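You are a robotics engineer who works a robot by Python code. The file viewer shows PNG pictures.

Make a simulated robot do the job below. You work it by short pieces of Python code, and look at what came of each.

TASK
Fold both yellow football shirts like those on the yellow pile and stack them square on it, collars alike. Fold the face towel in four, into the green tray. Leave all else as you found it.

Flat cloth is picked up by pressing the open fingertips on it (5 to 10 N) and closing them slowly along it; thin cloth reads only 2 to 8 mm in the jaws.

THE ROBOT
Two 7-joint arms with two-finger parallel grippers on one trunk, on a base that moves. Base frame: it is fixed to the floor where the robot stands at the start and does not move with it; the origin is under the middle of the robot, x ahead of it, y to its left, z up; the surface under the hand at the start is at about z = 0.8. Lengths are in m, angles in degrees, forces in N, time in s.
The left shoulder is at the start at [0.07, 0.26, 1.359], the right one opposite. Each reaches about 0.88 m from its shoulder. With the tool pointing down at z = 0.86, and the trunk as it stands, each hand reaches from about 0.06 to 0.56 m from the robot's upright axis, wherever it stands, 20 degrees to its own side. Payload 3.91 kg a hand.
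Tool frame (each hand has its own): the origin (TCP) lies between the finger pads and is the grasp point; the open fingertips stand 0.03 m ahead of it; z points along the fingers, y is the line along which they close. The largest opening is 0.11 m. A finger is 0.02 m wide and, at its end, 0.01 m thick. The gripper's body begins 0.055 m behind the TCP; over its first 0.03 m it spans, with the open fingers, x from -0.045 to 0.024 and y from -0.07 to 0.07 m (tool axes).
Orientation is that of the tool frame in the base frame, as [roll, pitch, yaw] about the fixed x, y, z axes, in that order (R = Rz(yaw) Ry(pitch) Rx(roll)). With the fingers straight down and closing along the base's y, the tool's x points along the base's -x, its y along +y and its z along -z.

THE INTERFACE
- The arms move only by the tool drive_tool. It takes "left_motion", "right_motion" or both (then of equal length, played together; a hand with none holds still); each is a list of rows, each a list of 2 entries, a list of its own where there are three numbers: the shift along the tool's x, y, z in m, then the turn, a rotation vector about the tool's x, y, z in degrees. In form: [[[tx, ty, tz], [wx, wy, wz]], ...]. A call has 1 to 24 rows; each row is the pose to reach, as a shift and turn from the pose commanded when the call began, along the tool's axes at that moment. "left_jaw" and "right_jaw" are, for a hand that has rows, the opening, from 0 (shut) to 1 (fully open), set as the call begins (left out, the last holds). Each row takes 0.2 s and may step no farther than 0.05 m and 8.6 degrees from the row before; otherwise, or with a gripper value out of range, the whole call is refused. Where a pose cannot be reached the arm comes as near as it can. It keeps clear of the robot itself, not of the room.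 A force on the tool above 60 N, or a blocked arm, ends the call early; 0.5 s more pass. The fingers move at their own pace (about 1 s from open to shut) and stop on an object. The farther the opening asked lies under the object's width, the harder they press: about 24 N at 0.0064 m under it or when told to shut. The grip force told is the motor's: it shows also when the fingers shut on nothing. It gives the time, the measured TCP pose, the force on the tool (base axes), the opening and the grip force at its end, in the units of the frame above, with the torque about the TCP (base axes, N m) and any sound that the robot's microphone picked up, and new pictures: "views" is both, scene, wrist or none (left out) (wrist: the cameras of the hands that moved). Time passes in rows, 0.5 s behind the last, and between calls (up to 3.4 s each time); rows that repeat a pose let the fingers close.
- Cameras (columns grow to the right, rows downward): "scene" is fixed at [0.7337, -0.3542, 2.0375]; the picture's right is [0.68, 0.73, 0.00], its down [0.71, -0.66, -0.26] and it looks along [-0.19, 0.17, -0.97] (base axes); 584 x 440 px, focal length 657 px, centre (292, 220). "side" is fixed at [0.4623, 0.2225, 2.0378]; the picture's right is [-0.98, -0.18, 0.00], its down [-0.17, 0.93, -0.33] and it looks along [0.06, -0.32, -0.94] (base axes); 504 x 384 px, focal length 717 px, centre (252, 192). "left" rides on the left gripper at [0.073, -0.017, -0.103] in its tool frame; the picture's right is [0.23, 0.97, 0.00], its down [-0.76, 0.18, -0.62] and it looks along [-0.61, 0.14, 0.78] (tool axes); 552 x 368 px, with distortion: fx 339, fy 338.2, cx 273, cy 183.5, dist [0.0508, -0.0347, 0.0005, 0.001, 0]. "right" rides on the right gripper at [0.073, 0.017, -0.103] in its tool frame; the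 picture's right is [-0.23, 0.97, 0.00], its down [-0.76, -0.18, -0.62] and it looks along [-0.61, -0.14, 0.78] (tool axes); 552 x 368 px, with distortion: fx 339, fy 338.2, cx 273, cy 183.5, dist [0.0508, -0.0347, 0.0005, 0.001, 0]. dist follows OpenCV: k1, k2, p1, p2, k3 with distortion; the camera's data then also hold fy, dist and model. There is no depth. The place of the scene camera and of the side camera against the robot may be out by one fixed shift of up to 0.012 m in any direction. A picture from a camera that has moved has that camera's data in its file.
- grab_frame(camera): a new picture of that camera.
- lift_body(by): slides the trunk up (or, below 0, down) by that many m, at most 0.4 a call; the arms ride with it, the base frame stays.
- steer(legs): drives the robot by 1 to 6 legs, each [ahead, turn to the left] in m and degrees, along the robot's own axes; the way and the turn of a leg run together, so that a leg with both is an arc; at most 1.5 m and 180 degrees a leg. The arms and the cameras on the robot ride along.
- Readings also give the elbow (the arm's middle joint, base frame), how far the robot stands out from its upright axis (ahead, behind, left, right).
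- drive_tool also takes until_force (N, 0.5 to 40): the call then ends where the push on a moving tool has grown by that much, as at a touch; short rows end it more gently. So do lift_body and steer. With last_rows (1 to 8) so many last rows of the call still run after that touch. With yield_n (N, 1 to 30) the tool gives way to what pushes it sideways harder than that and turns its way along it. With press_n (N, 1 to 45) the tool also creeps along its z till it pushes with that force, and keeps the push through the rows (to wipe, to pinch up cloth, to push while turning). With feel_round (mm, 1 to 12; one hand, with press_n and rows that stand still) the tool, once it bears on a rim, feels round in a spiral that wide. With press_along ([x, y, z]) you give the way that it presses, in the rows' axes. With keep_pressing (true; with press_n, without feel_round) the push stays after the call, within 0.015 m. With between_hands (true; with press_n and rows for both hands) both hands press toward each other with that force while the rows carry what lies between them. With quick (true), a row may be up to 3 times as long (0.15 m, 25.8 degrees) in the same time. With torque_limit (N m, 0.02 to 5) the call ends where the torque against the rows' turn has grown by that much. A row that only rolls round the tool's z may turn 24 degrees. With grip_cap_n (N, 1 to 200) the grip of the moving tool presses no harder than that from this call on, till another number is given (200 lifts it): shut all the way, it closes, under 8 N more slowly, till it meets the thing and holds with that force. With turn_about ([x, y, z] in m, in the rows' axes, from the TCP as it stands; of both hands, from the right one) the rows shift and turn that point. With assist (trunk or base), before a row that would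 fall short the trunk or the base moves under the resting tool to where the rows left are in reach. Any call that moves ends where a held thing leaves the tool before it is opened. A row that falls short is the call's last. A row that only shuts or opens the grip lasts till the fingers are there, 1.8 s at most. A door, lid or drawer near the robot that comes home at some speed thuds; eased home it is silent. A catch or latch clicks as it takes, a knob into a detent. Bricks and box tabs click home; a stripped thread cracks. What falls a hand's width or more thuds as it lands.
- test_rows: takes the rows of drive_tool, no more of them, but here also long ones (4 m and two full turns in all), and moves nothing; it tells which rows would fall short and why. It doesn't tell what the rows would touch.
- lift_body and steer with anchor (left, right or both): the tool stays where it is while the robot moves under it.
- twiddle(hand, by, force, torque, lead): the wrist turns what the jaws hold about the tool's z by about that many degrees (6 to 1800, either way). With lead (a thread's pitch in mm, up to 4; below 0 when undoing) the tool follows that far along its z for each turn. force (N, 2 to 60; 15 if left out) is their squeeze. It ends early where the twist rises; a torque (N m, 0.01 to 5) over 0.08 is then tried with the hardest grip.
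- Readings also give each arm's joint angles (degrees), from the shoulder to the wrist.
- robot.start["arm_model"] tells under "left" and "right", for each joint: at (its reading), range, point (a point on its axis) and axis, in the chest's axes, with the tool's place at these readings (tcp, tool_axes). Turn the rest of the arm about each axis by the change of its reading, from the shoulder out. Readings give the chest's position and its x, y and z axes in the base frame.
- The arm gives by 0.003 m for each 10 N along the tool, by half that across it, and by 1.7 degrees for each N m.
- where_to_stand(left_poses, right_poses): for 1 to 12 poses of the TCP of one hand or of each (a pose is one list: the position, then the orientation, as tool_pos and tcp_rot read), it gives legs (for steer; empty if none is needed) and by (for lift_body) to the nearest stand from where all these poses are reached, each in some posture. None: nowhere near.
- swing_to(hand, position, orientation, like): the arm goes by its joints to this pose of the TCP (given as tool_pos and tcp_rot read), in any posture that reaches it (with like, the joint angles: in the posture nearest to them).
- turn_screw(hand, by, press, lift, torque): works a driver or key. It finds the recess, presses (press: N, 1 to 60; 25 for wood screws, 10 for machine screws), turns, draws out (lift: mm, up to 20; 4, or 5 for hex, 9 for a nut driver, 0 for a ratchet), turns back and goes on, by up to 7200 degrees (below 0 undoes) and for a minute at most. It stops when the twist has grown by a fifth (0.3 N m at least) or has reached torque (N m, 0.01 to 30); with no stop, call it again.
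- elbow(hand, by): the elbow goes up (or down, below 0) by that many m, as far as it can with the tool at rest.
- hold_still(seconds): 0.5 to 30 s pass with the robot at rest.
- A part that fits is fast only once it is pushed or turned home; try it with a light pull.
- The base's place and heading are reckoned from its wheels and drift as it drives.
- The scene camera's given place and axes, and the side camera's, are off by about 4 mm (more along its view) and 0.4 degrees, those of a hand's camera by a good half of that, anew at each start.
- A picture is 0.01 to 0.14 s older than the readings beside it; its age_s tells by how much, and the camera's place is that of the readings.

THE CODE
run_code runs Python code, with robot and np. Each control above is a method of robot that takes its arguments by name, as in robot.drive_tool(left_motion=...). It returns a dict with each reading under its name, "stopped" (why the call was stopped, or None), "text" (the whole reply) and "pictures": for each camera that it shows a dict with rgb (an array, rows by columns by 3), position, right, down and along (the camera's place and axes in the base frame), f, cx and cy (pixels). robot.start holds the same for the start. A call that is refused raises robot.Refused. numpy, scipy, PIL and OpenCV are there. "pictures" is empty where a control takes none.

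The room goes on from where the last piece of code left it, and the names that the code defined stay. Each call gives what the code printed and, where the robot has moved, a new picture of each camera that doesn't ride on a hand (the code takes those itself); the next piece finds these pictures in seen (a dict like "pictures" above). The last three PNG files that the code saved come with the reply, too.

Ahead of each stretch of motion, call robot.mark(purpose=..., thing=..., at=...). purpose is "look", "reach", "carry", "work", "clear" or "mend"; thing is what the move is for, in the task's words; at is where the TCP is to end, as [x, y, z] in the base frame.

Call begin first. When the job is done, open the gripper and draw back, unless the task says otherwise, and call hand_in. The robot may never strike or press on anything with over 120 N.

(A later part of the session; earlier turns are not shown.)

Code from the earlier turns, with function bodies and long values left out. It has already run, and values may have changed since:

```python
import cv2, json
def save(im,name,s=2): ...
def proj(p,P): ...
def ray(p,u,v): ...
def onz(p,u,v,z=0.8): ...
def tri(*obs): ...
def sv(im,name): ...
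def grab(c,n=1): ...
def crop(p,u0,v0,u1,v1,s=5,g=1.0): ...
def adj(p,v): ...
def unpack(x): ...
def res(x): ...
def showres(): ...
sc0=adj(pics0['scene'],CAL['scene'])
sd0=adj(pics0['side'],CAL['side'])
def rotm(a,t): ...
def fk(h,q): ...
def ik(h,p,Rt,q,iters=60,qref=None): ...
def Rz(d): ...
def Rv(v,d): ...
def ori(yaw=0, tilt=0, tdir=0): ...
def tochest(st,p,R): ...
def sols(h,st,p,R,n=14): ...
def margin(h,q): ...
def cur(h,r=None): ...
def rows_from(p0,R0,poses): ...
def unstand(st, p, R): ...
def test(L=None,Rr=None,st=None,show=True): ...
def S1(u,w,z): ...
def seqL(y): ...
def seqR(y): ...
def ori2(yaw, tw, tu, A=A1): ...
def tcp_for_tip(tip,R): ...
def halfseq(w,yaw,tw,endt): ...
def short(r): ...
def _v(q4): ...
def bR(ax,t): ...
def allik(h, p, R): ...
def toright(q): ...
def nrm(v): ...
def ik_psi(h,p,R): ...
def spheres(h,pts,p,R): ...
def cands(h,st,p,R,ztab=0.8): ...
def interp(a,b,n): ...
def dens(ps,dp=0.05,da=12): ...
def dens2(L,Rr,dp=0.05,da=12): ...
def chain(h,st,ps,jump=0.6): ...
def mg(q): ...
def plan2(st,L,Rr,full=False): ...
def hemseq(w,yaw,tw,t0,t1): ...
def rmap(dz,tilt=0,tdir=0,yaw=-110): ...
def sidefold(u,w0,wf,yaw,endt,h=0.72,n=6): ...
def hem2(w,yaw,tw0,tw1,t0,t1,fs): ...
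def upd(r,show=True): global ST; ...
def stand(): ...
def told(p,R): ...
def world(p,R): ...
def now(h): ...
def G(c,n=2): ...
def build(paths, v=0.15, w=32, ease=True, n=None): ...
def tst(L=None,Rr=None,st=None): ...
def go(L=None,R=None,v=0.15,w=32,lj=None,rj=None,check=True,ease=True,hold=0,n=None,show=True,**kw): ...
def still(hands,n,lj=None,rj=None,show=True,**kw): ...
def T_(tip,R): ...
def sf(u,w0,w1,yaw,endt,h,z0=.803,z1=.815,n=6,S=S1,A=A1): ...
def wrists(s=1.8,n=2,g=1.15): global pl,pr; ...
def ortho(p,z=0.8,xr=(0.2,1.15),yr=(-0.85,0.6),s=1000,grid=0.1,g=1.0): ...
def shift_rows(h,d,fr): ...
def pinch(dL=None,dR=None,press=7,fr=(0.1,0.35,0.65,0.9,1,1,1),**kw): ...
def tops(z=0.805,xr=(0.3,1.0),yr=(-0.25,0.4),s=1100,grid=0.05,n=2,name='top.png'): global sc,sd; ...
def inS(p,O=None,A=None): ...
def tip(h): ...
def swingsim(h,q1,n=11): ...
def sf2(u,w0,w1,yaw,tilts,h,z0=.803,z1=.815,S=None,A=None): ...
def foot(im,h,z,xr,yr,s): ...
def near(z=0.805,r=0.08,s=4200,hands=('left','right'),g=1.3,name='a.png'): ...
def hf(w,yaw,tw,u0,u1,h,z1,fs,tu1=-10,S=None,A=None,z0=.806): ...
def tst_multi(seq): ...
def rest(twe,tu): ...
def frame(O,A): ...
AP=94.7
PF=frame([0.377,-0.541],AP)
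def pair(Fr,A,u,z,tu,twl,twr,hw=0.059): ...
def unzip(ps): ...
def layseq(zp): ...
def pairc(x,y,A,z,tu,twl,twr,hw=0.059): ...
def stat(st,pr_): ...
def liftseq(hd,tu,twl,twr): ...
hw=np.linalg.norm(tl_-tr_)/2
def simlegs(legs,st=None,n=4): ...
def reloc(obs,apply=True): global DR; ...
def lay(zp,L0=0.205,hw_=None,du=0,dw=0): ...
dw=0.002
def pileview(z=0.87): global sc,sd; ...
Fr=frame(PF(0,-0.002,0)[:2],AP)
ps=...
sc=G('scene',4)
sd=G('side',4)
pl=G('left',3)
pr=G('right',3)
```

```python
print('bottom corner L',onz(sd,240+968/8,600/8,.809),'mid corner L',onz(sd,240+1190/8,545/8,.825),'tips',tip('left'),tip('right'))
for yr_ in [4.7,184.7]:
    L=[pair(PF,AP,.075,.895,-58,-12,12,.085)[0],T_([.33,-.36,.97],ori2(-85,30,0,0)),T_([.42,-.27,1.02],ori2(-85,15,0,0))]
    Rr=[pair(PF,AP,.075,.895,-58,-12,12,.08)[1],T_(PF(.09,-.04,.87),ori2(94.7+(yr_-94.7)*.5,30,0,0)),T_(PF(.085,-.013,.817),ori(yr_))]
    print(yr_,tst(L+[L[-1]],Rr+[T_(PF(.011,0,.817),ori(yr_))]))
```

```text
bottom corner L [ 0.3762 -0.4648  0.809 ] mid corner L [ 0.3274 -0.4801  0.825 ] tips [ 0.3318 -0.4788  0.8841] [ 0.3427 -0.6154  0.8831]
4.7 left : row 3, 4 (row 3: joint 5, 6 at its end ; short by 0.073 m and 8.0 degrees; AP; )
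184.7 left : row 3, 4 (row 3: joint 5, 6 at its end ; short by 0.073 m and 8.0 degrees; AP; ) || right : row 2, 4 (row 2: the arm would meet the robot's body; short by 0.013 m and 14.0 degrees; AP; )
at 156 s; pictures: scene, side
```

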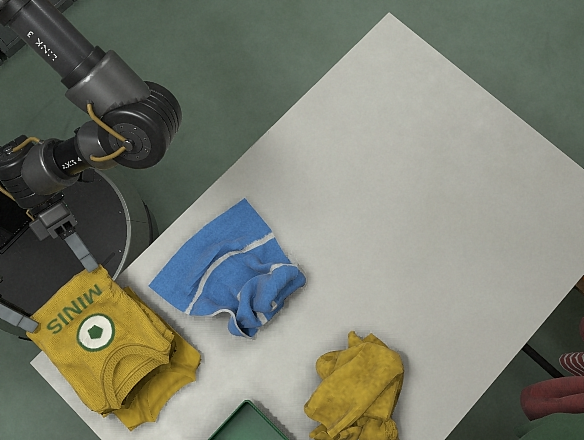

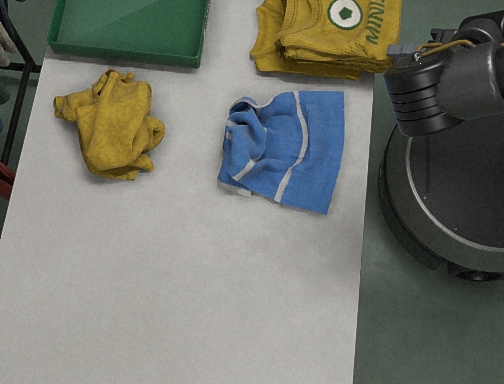

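```python
Rr=[pair(PF,AP,.075,.895,-58,-12,12,.08)[1],T_(PF(.09,-.04,.87),ori2(50,30,0,0)),T_(PF(.085,-.015,.817),ori(4.7))]
for end in [T_([.42,-.27,.96],ori2(-85,35,0,0)),T_([.38,-.28,.93],ori2(-85,35,0,0))]:
    L=[pair(PF,AP,.075,.895,-58,-12,12,.085)[0],T_([.33,-.36,.92],ori2(-85,48,0,0)),end]
    s=tst(L+[L[-1]],Rr+[T_(PF(.011,0,.817),ori(4.7))]); print(s)
    if 'every' in s: break
robot.mark(purpose='mend',thing='yellow pile: push the dragged shirts square again',at=[float(a) for a in PF(.011,0,.847)])
r=go(L,Rr,v=0.14,w=36,rj=1.0,lj=0.4)
pileview(0.82); wrists(2)
print(tip('right'))
```

```text
every row is in reach
t 160.6 stopped: None ["left joints allow a turn about the tool's z of: [240.0, -110.0]", "right joints allow a turn about the tool's z of: [160.0, -20.0]"] base [-0.0473, -0.5715, 6.0] zc 1.3536
   L [0.407, -0.2573, 0.9843] [144.8, 2.9, 94.1] F [-0.5, -0.4, -0.5] op 0.0439 g 0.1 q [82, 47, -115, 125, -46, -54, 61]
   R [0.2984, -0.5504, 0.8464] [-179.7, -0.1, -175.3] F [-0.6, 0.3, 0.0] op 0.1099 g 0.0 q [8, 0, -52, 101, 21, -107, 33]
[ 0.2934 -0.563   0.8164]
at 161 s; pictures: scene, side, top.png, wr.png
```

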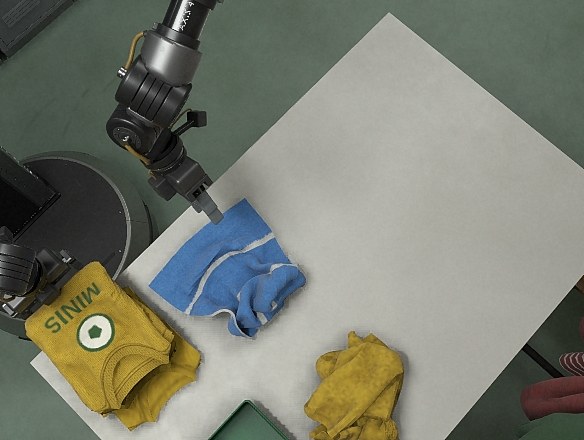

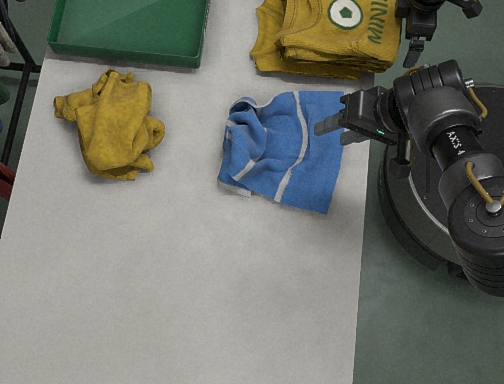

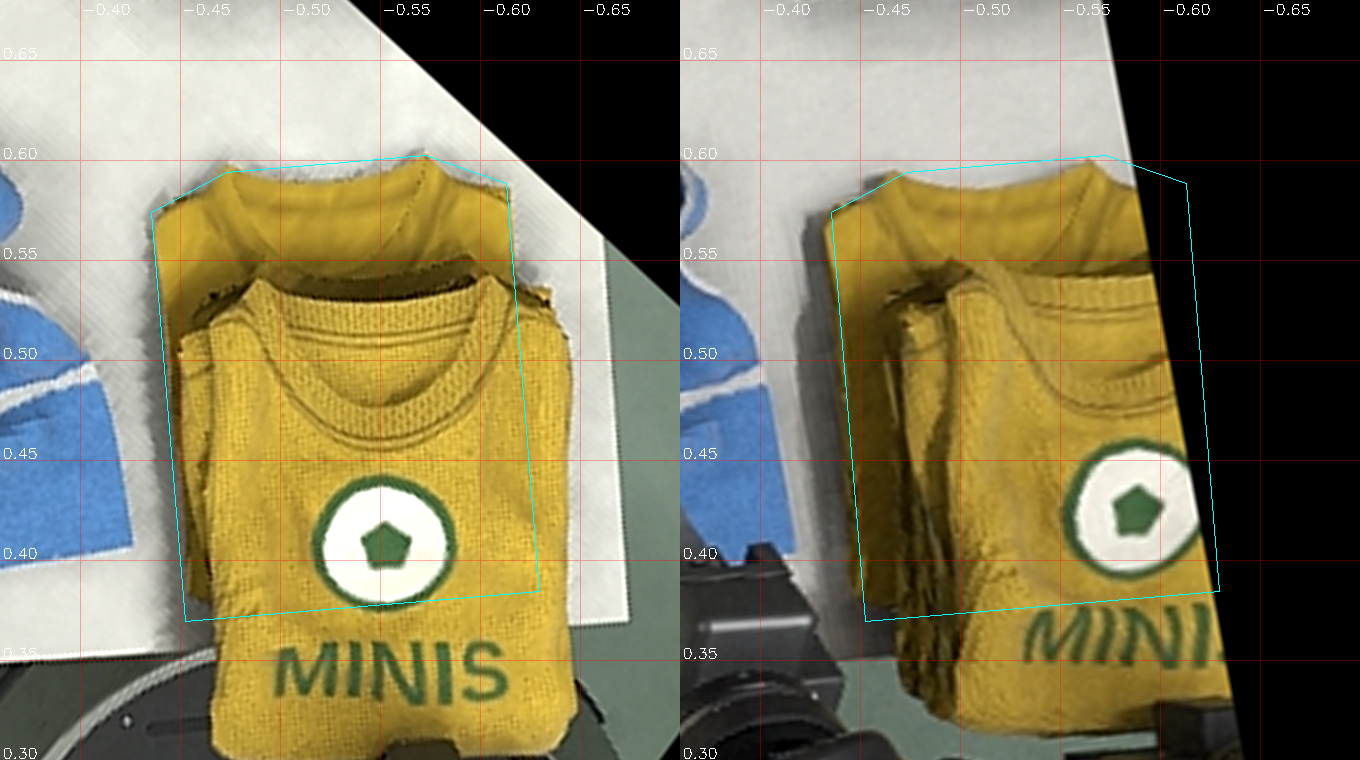

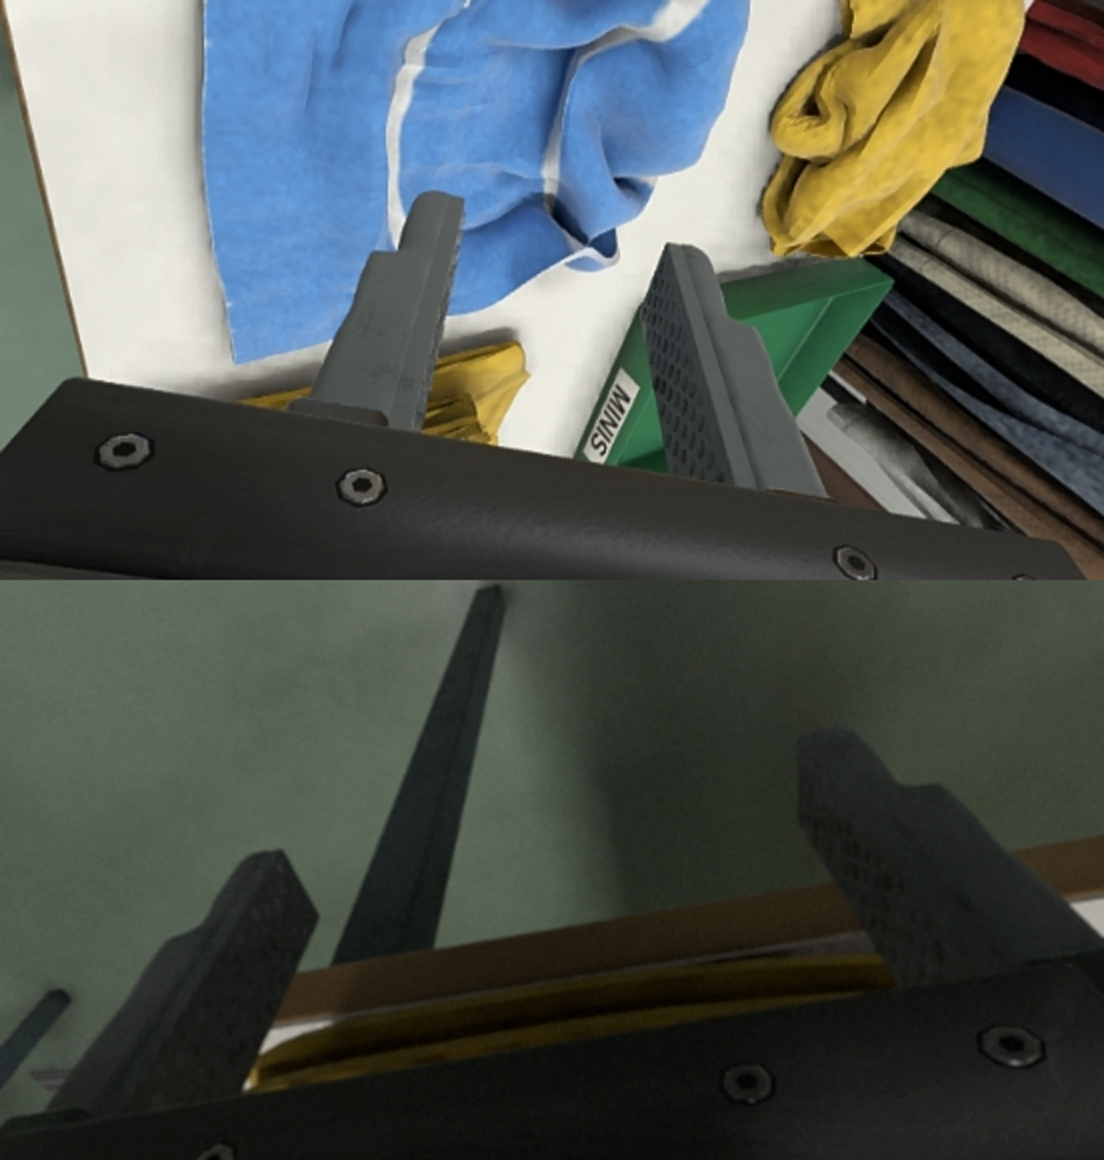

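```python
print('table leg foot',onz(pr,490/2,10/2,0.0))
r=go(None,[T_(PF(.062,-.013,.817),ori(4.7)),T_(PF(.012,0.0,.817),ori(4.7))],v=0.035,until_force=6)
print(tip('right'))
pileview(0.86); wrists(2)
```

```text
table leg foot [ 0.3888 -0.6533  0.    ]
t 164.1 stopped: None ["right joints allow a turn about the tool's z of: [180.0, -20.0]"] base [-0.0473, -0.5715, 6.0] zc 1.3537
   L [0.4065, -0.2569, 0.9842] [144.7, 2.9, 94.1] F [-0.6, -0.2, -0.4] op 0.0439 g 0.1 q [82, 47, -115, 125, -46, -54, 61]
   R [0.3697, -0.5292, 0.8474] [179.7, 0.0, -175.3] F [-1.4, -0.4, 0.6] op 0.1099 g 0.1 q [14, -7, -43, 88, 20, -104, 25]
[ 0.3648 -0.5417  0.8174]
at 164 s; pictures: scene, side, top.png, wr.png
```

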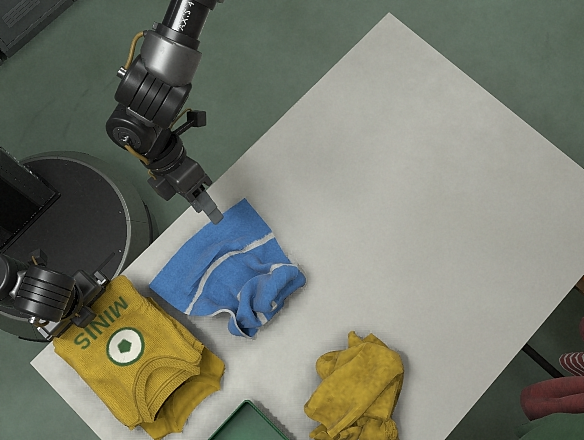

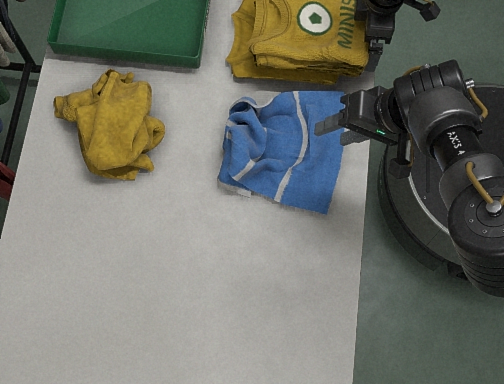

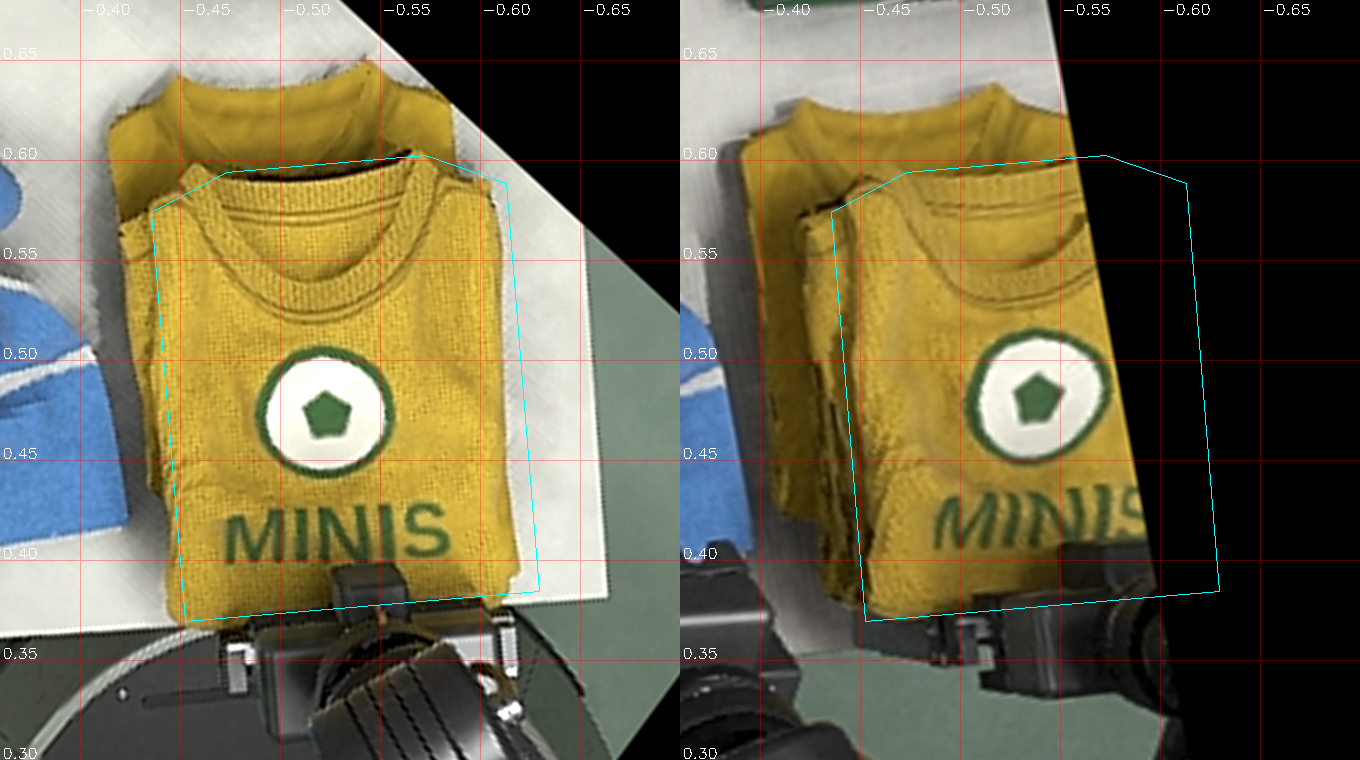

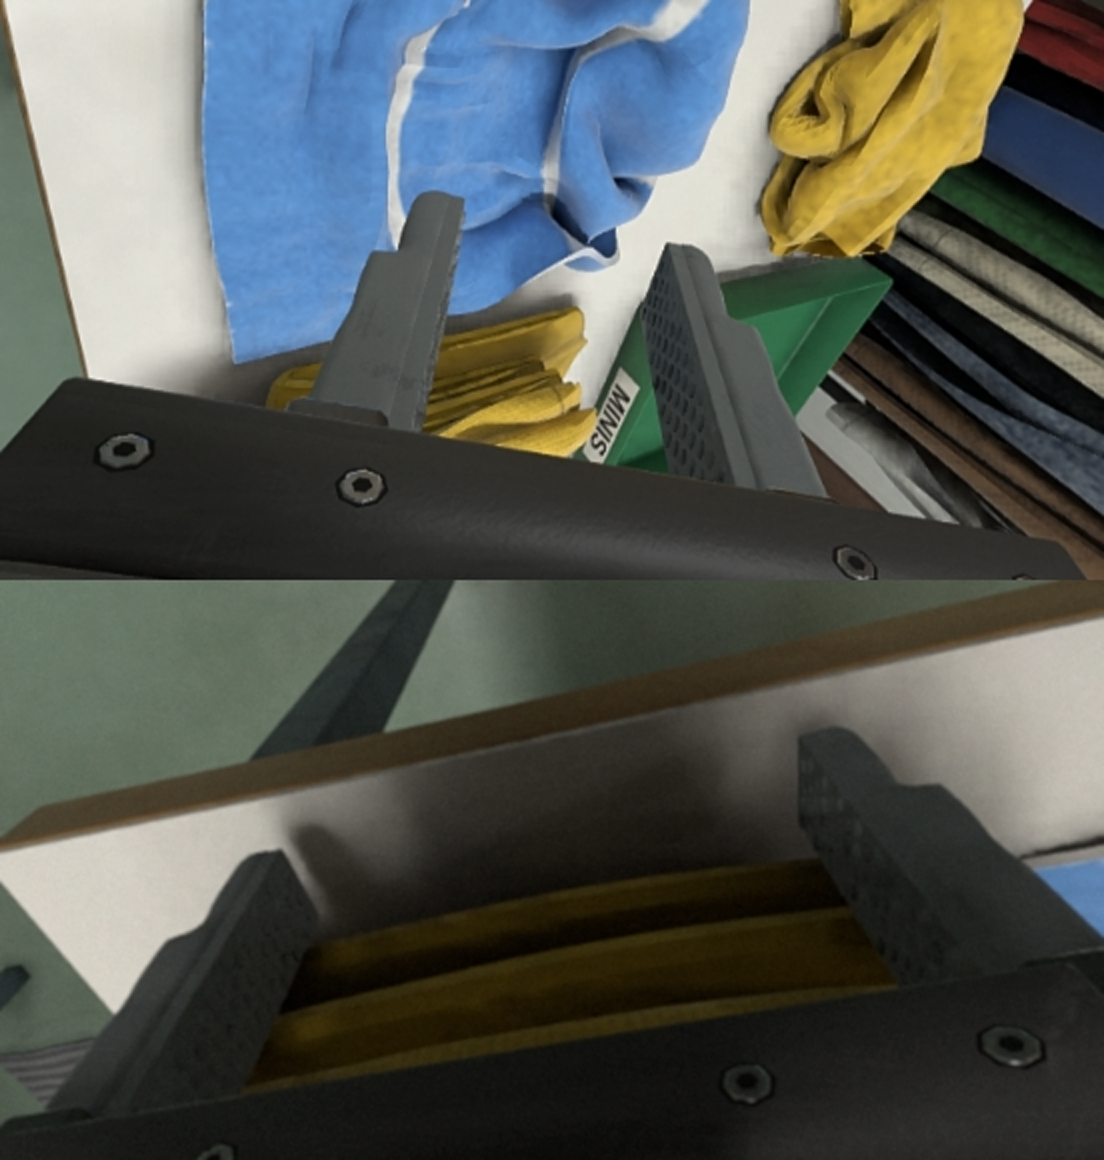

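```python
st=stand(); rr=now('right')
for d in [0.06,0.08,0.11]:
    a=np.radians(st[2]); s2=(st[0]+d*np.cos(a),st[1]+d*np.sin(a),st[2],st[3])
    l0=now('left'); l1=(l0[0]+[d*np.cos(a),d*np.sin(a),0],l0[1])
    Ls=[l1,T_([.60,-.37,.96],ori2(-130,15,0,0)),T_(PF(-.281,.017,.90),ori(184.7)),T_(PF(-.281,.017,.8035),ori(184.7)),T_(PF(-.226,.003,.8035),ori(184.7)),T_(PF(-.25,.003,.81),ori(184.7)),T_(PF(-.25,.003,.92),ori(184.7))]
    print(d,tst_multi([(s2,l,rr) for l in Ls]))
```

```text
0.06 left : row 3, 4, 5, 6, 7 (row 3: joint 3 at its end ; short by 0.015 m and 4.0 degrees; AP; )
0.08 left : row 4, 5, 6 (row 4: joint 2, 3 at its end ; short by 0.094 m and 0.0 degrees; AP; )
0.11 left : row 4 (row 4: joint 2, 3 at its end ; short by 0.023 m and 0.0 degrees; AP; )
at 164 s; pictures: scene, side
```

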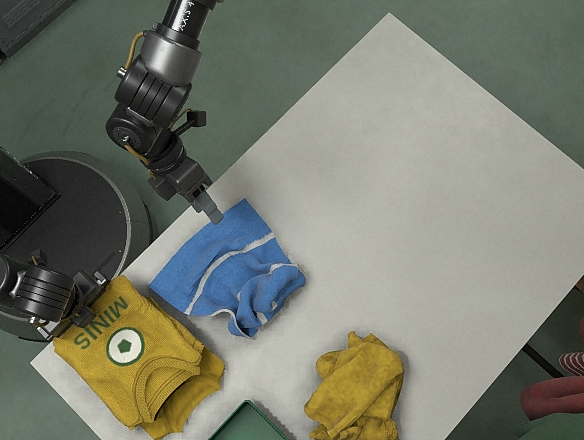

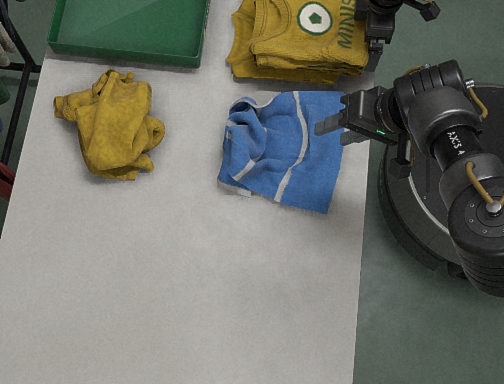

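```python
for leg in [[0.11,-6],[0.12,-6],[0.11,-10],[0.125,0],[0.10,-10]]:
    S=simlegs([leg],n=2); s1=(*S[0],st[3]); s2=(*S[-1],st[3])
    def ride(h,s):
        pc,Rc=tochest(st,*cur(h)); return world(Rz(s[2])@pc+[s[0],s[1],s[3]],Rz(s[2])@Rc)
    Ls=[ride('left',s2),T_([.61,-.39,.96],ori2(-130,15,0,0)),T_(PF(-.281,.017,.90),ori(184.7)),T_(PF(-.281,.017,.8035),ori(184.7)),T_(PF(-.226,.003,.8035),ori(184.7)),T_(PF(-.25,.003,.81),ori(184.7)),T_(PF(-.25,.003,.92),ori(184.7))]
    print(leg,S[-1].round(3),'leg gap %.3f'%(np.hypot(S[-1][0]-.385,S[-1][1]+.64)-.28),tst_multi([(s1,ride('left',s1),rr)]+[(s2,l,rr) for l in Ls]))
```

```text
[0.11, -6] [ 0.063 -0.567  0.   ] leg gap 0.050 every row is in reach
[0.12, -6] [ 0.073 -0.566  0.   ] leg gap 0.041 every row is in reach
[0.11, -10] [ 0.063 -0.57  -4.   ] leg gap 0.049 every row is in reach
[0.125, 0] [ 0.077 -0.559  6.   ] leg gap 0.038 every row is in reach
[0.1, -10] [ 0.053 -0.571 -4.   ] leg gap 0.059 every row is in reach
at 164 s; pictures: scene, side
```

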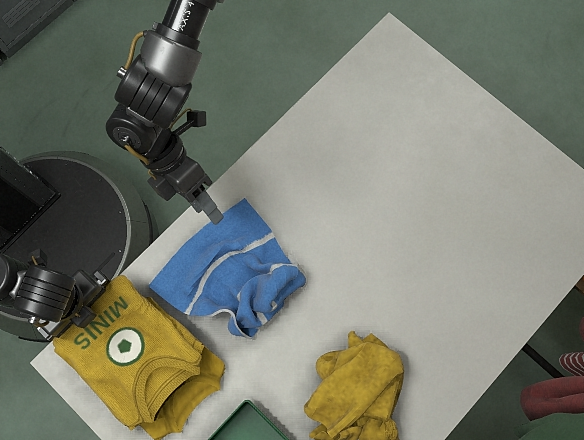

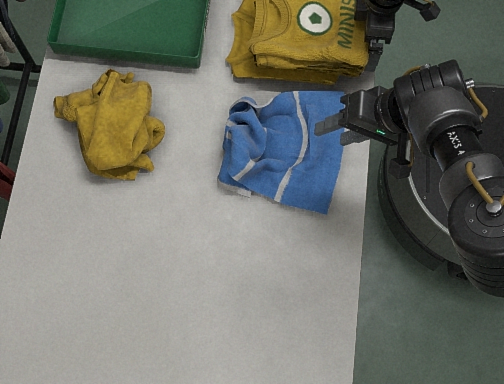

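```python
robot.mark(purpose='mend',thing='yellow pile: draw the bottom shirt square again',at=[float(a) for a in PF(-.226,.003,.834)])
r=upd(robot.steer(legs=[[0.11,-6]],anchor='right'))
Ls=[T_([.61,-.39,.96],ori2(-130,15,0,0)),T_(PF(-.281,.017,.90),ori(184.7)),T_(PF(-.281,.017,.86),ori(184.7))]
print(tst(Ls+[T_(PF(-.281,.017,.8035),ori(184.7)),T_(PF(-.226,.003,.8035),ori(184.7))]))
r=go(Ls,None,v=0.18,w=36,lj=1.0)
wrists(2); near(z=0.812,r=0.11,s=3200,hands=('left',)); pileview(0.812)
```

```text
t 167.6 stopped: None [] base [0.0615, -0.5634, -0.4] zc 1.3536
   L [0.5473, -0.3028, 0.9841] [145.0, 2.8, 88.1] F [-0.6, -0.3, -0.5] op 0.0439 g 0.1 q [82, 47, -115, 125, -48, -53, 62]
   R [0.3686, -0.5313, 0.8474] [179.6, 0.1, -175.3] F [0.0, 0.3, -0.3] op 0.1099 g 0.0 q [8, -3, -60, 99, 19, -106, 36]
every row is in reach
t 171.2 stopped: None ["left joints allow a turn about the tool's z of: [160.0, -360.0]"] base [0.0615, -0.5634, -0.4] zc 1.355
   L [0.6604, -0.4873, 0.8903] [179.9, 0.1, 5.1] F [-0.2, -0.6, 0.3] op 0.1099 g 0.1 q [81, -3, -127, 51, -55, 14, -22]
   R [0.3684, -0.5314, 0.8474] [179.6, 0.1, -175.3] F [-0.3, 0.4, -0.1] op 0.1099 g 0.1 q [8, -3, -60, 99, 19, -106, 36]
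at 171 s; pictures: scene, side, wr.png, a.png, top.png
```

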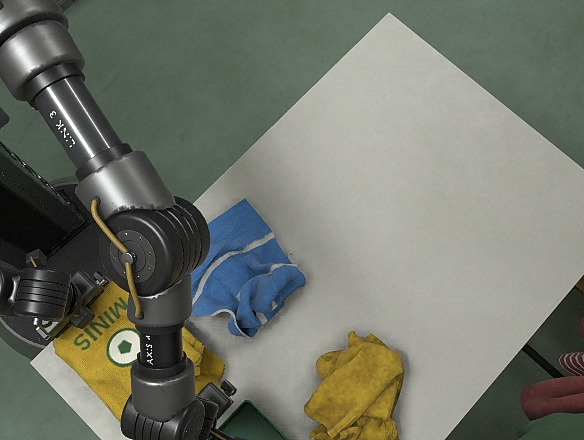

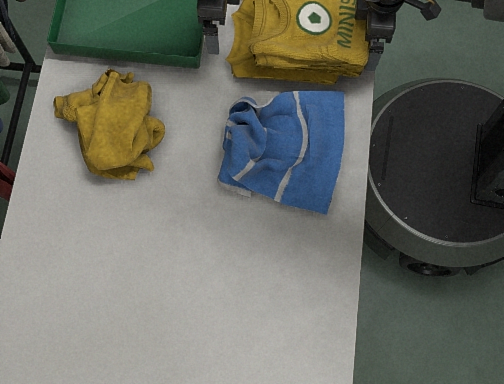

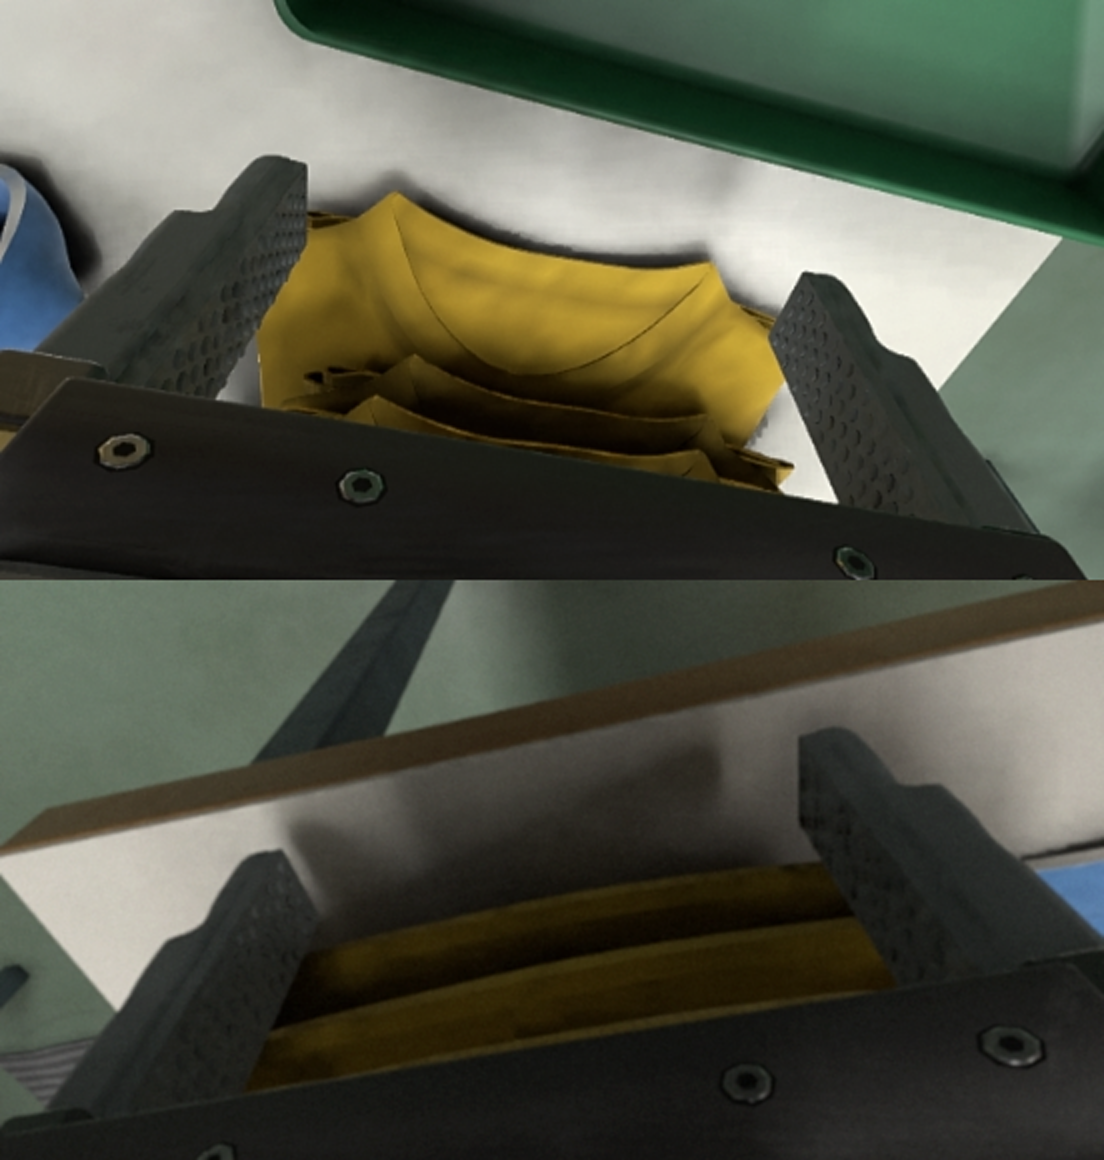

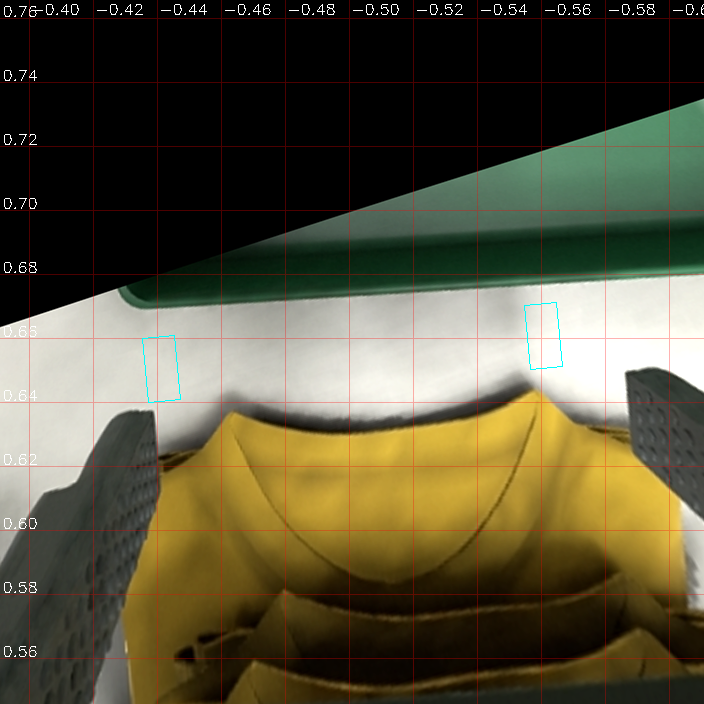

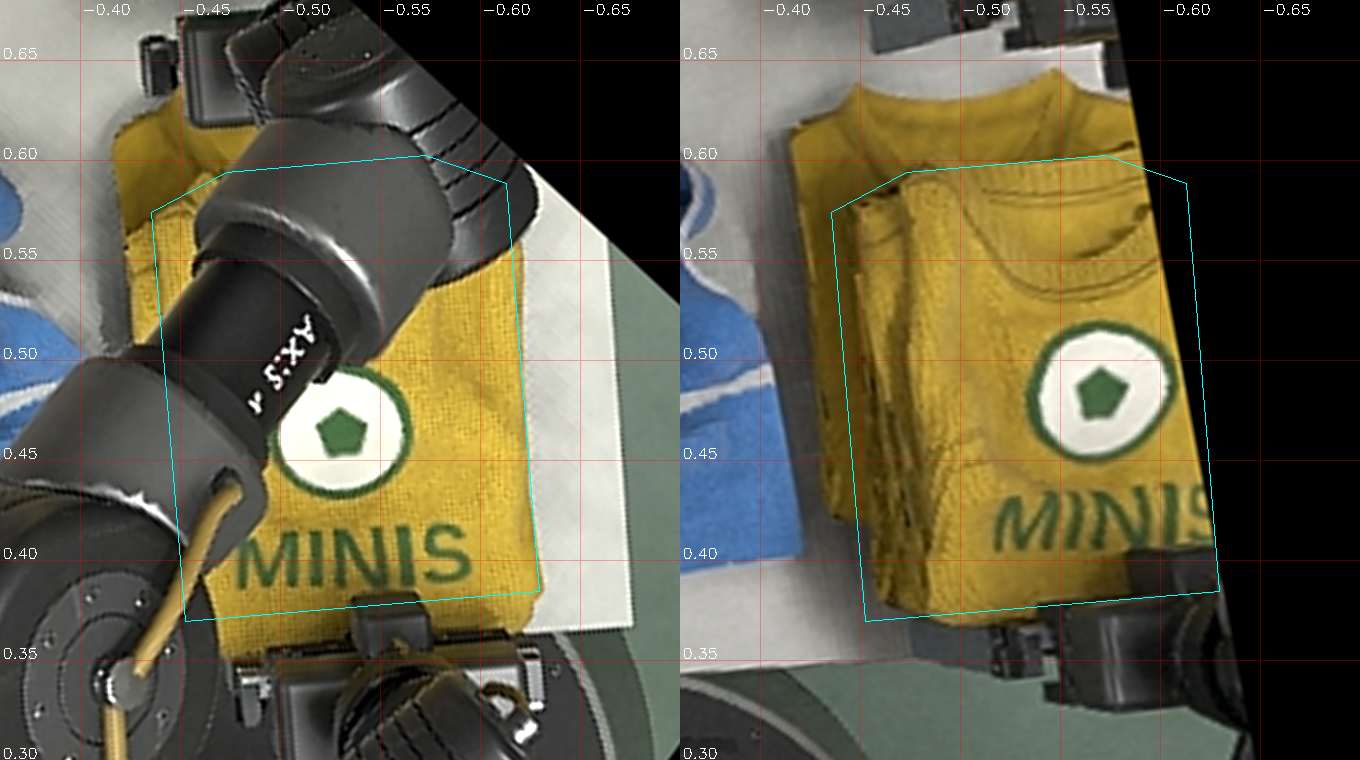

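```python
nb=(onz(pl,396/2,192/2,.812)+onz(pl,710/2,263/2,.812))/2
nm=(onz(pl,415/2,355/2,.829)+onz(pl,705/2,415/2,.829))/2
nt=(onz(pl,377/2,396/2,.845)+onz(pl,700/2,450/2,.845))/2
print(nb,nm,nt)
d=((nm+nt)/2-nb)[:2]; print(d)
ax=(PF(-1,0,0)-PF(0,0,0))[:2]
p0=nb[:2]+0.015*ax; p1=nb[:2]+0.000*ax+d
print(p0,p1)
r=go([T_([*p0,.835],ori(184.7)),T_([*p0,.8045],ori(184.7))],None,v=0.08,show=False)
r=go([T_([*p1,.8045],ori(184.7))],None,v=0.03,until_force=4)
wrists(2); near(z=0.812,r=0.11,s=3200,hands=('left',)); pileview(0.83)
```

```text
[ 0.6404 -0.5107  0.812 ] [ 0.5973 -0.5272  0.829 ] [ 0.594  -0.5212  0.845 ]
[-0.0447 -0.0135]
[ 0.6553 -0.5095] [ 0.5956 -0.5242]
t 175.7 stopped: stopped in row 11 (left hand): the force on the tool changed by as much as was asked; the commanded pose now lies on the row's line, as far along as the tool got ["left joints allow a turn about the tool's z of: [160.0, -330.0]", "stopped in row 11 (left hand): the force on the tool changed by as much as was asked; the commanded pose now lies on the row's line, as far along as the tool got"] base [0.0614, -0.5634, -0.4] zc 1.3539
   L [0.6185, -0.5062, 0.8345] [179.9, 0.0, 4.9] F [-0.3, -0.4, -0.4] op 0.1099 g 0.0 q [74, -4, -123, 52, -55, 5, -22]
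   R [0.3683, -0.5314, 0.8475] [179.6, 0.1, -175.3] F [-0.7, 0.1, 0.0] op 0.1099 g 0.0 q [8, -3, -60, 99, 19, -106, 36]
at 176 s; pictures: scene, side, wr.png, a.png, top.png
```

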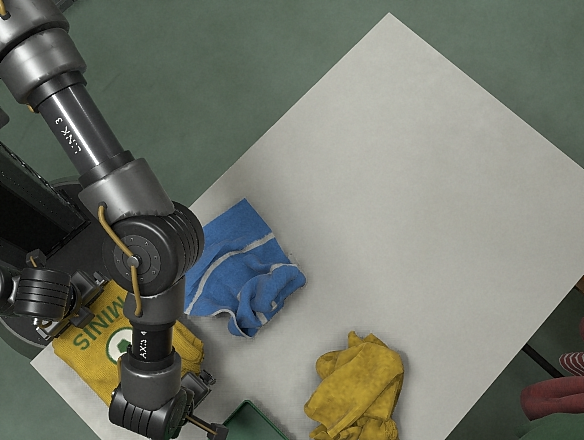

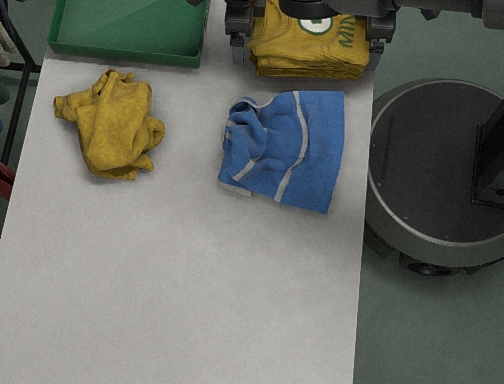

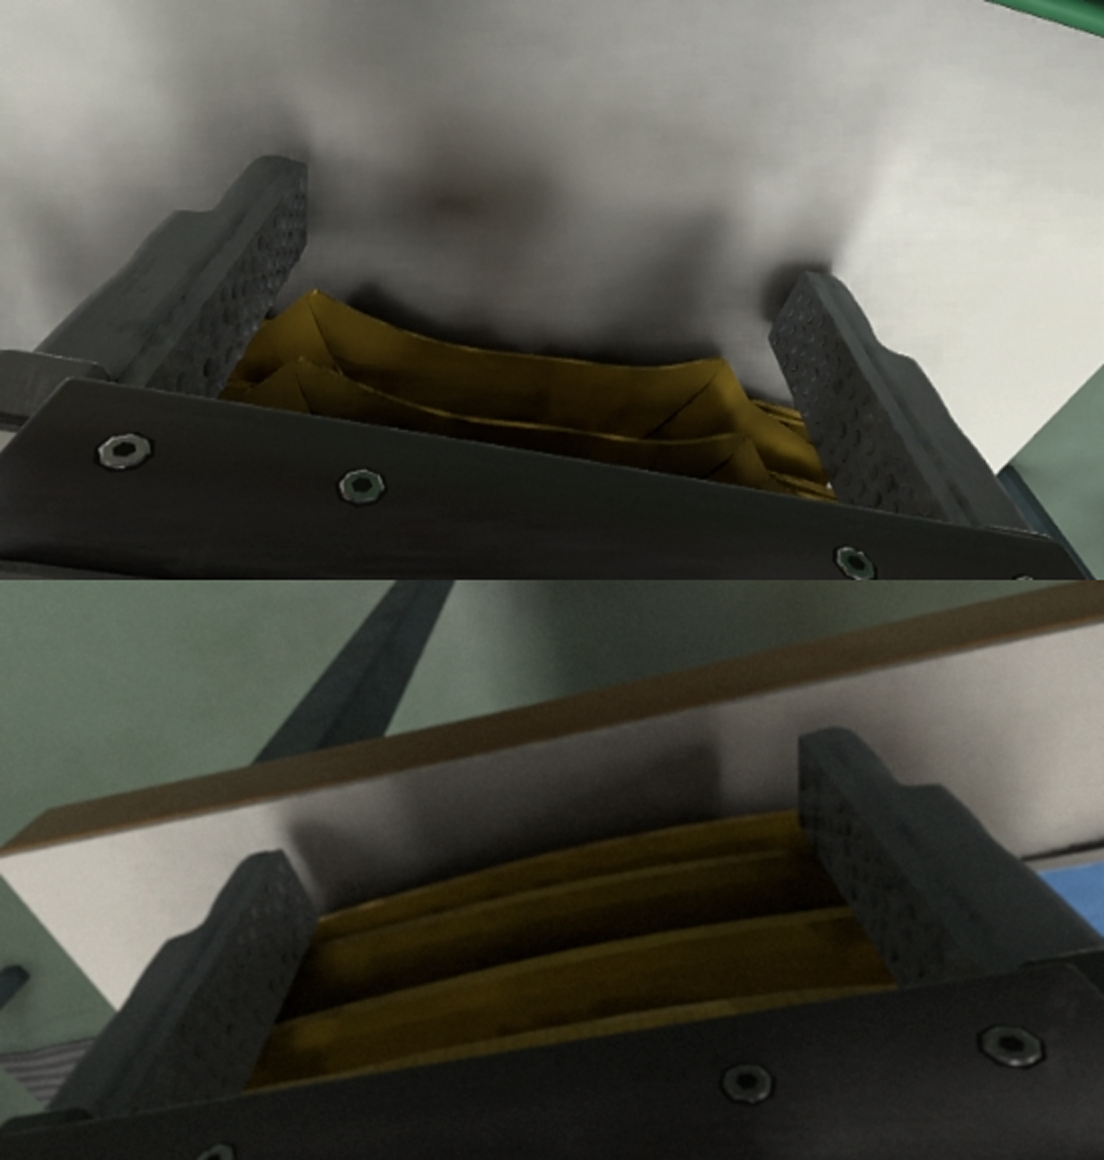

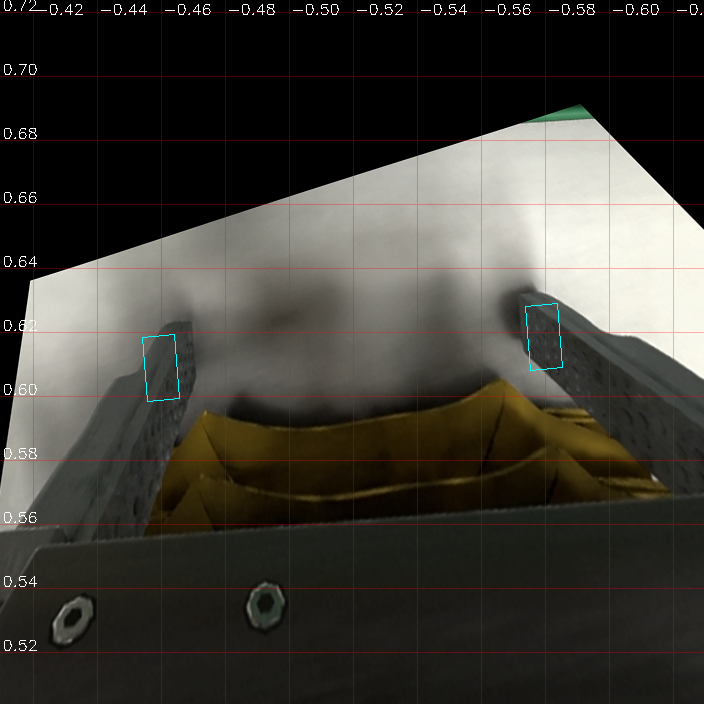

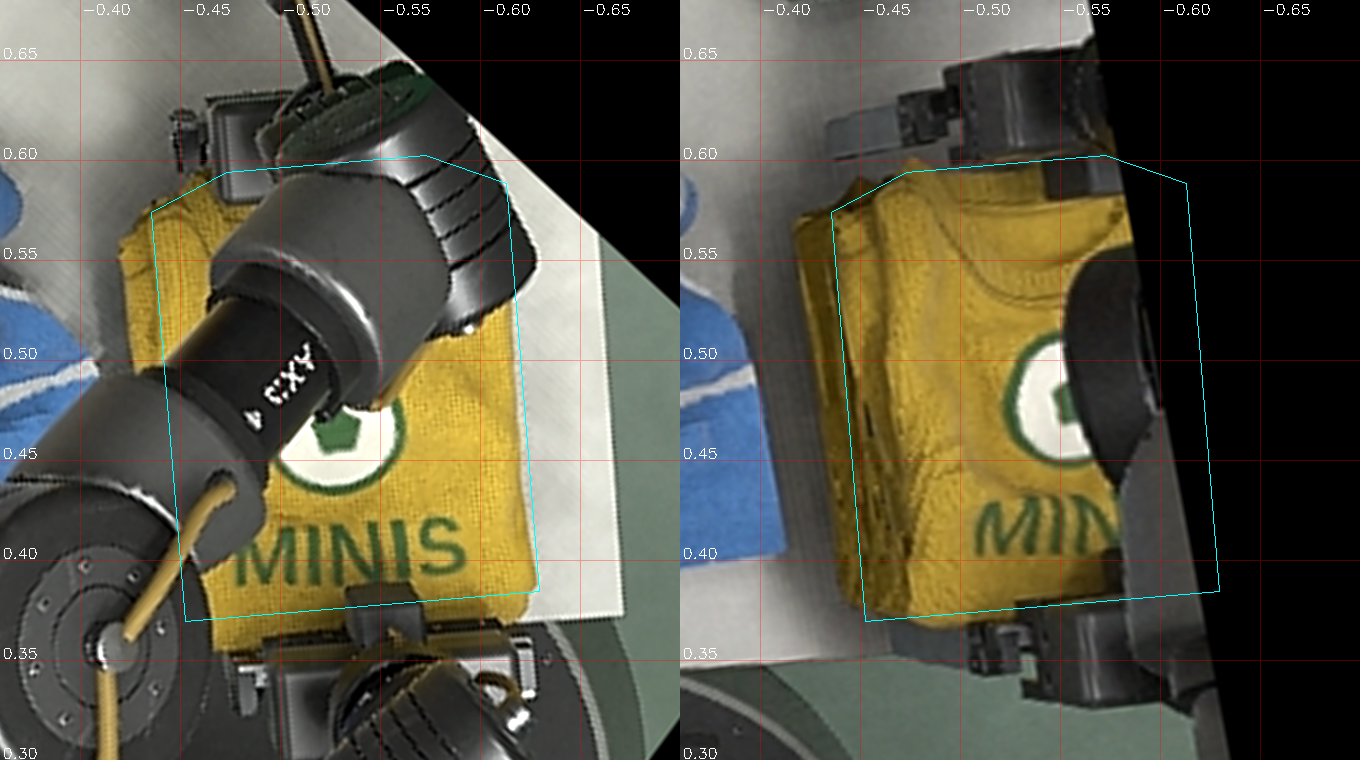

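```python
tl_,tr_=tip('left'),tip('right')
A3=np.array([*ax,0])
L=[T_(tl_+0.018*A3+[0,0,.003],ori(184.7)),T_(tl_+0.028*A3+[0,0,.06],ori(184.7)),T_(tl_+0.02*A3+[0,.03,.14],ori(195)),T_([.58,-.38,1.02],ori(-125))]
Rr=[T_(tr_-0.02*A3+[0,0,.003],ori(4.7)),T_(tr_-0.025*A3+[0,-.03,.06],ori(15,22,0)),T_([.42,-.68,.95],ori(50,25,0)),T_([.58,-.76,1.02],ori(90,15,0))]
print(tst(L,Rr))
robot.mark(purpose='clear',thing='yellow pile',at=[0.58,-0.38,1.05])
r=go(L,Rr,v=0.18,w=38)
pileview(0.86)
```

```text
right : row 4 (row 4: the arm would meet the robot's body; short by 0.197 m and 41.0 degrees; AP; )
Traceback (most recent call last):
  File "code74", line 8, in <module>
    r=go(L,Rr,v=0.18,w=38)
  File "code17", line 42, in go
    if 'fall short' in r['text'] and 'would fall short' in r['text']: raise RuntimeError('%d rows: '%N+r['text'])
                                                                      ^^^^^^^^^^^^^^^^^^^^^^^^^^^^^^^^^^^^^^^^^^^
RuntimeError: 16 rows: right hand would fall short: row 10, 11, 12, 13, 14, 15, 16 (row 10: the arm would meet the robot's body; short by 0.011 m and 2.0 degrees; another posture of the arm reaches the last pose; with assist the robot looks for a place from which the rows are in reach)
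at 176 s; pictures: scene, side
```

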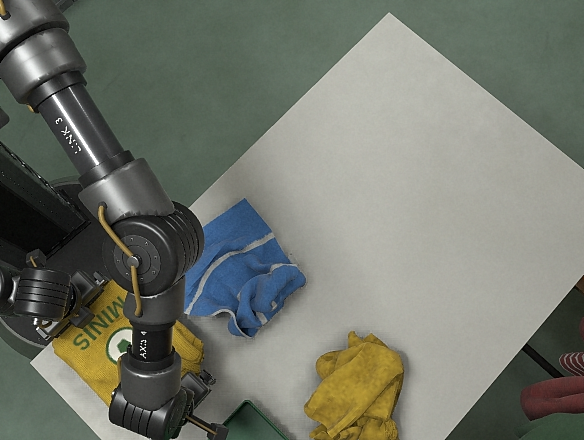

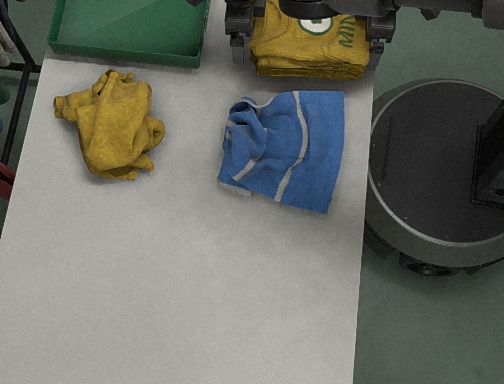

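```python
good=[]
for t1,t2,y2,y3,p3 in [(a,b,c,d,e) for a in (30,40) for b in (45,60) for c,d in ((15,60),(30,90),(5,20)) for e in ([.42,-.68,.93],[.45,-.70,.96])]:
    Rr=[T_(tr_-0.02*A3+[0,0,.003],ori(4.7)),T_(tr_-0.025*A3+[0,-.03,.05],ori(y2*.6+2,t1,0)),T_(p3,ori((y2+y3)/2,t2,0)),T_([.58,-.76,1.02],ori(y3,15,0))]
    s=tst(L,Rr)
    if 'every' in s: good.append((t1,t2,y2,y3,p3,Rr)); print(t1,t2,y2,y3,p3,s)
```

```text
at 176 s; pictures: scene, side
```

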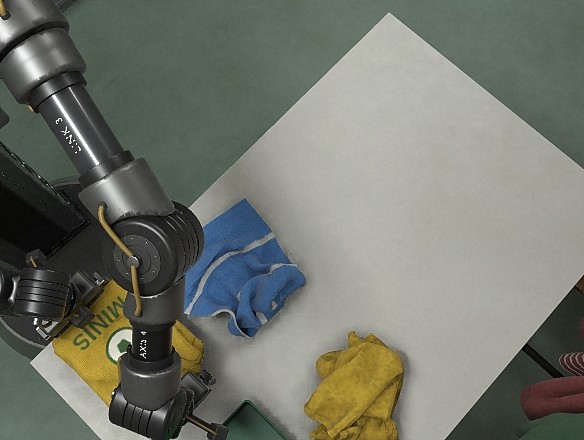

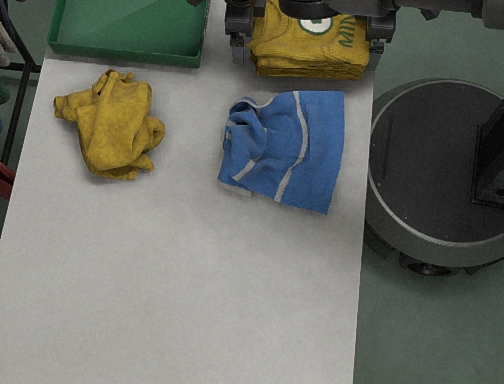

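```python
for t2,y3 in [(45,60),(50,90),(55,30),(60,5)]:
    Rr=[T_(tr_-0.02*A3+[0,0,.003],ori(4.7)),T_(tr_-0.025*A3+[0,-.03,.05],ori(8,25,0)),T_([.42,-.68,.94],ori((8+y3)/2,42,0)),T_([.60,-.74,1.0],ori(y3,t2,0))]
    s=tst(L,Rr); print(t2,y3,s)
    if 'every' in s: break
r=go(L,Rr,v=0.18,w=38)
pileview(0.86)
```

```text
45 60 every row is in reach
t 180.0 stopped: None ["left joints allow a turn about the tool's z of: [220.0, -130.0]", "right joints allow a turn about the tool's z of: [210.0, -170.0]"] base [0.0615, -0.5634, -0.4] zc 1.3545
   L [0.5836, -0.3674, 1.0501] [179.8, -0.4, 55.1] F [0.0, -0.5, -0.2] op 0.1099 g 0.1 q [100, 25, -115, 101, -68, 4, 40]
   R [0.5846, -0.7273, 1.0216] [-139.0, 20.7, -112.0] F [0.0, 0.2, 0.0] op 0.1099 g 0.1 q [34, 30, -68, 122, 37, -90, -26]
at 180 s; pictures: scene, side, top.png
```

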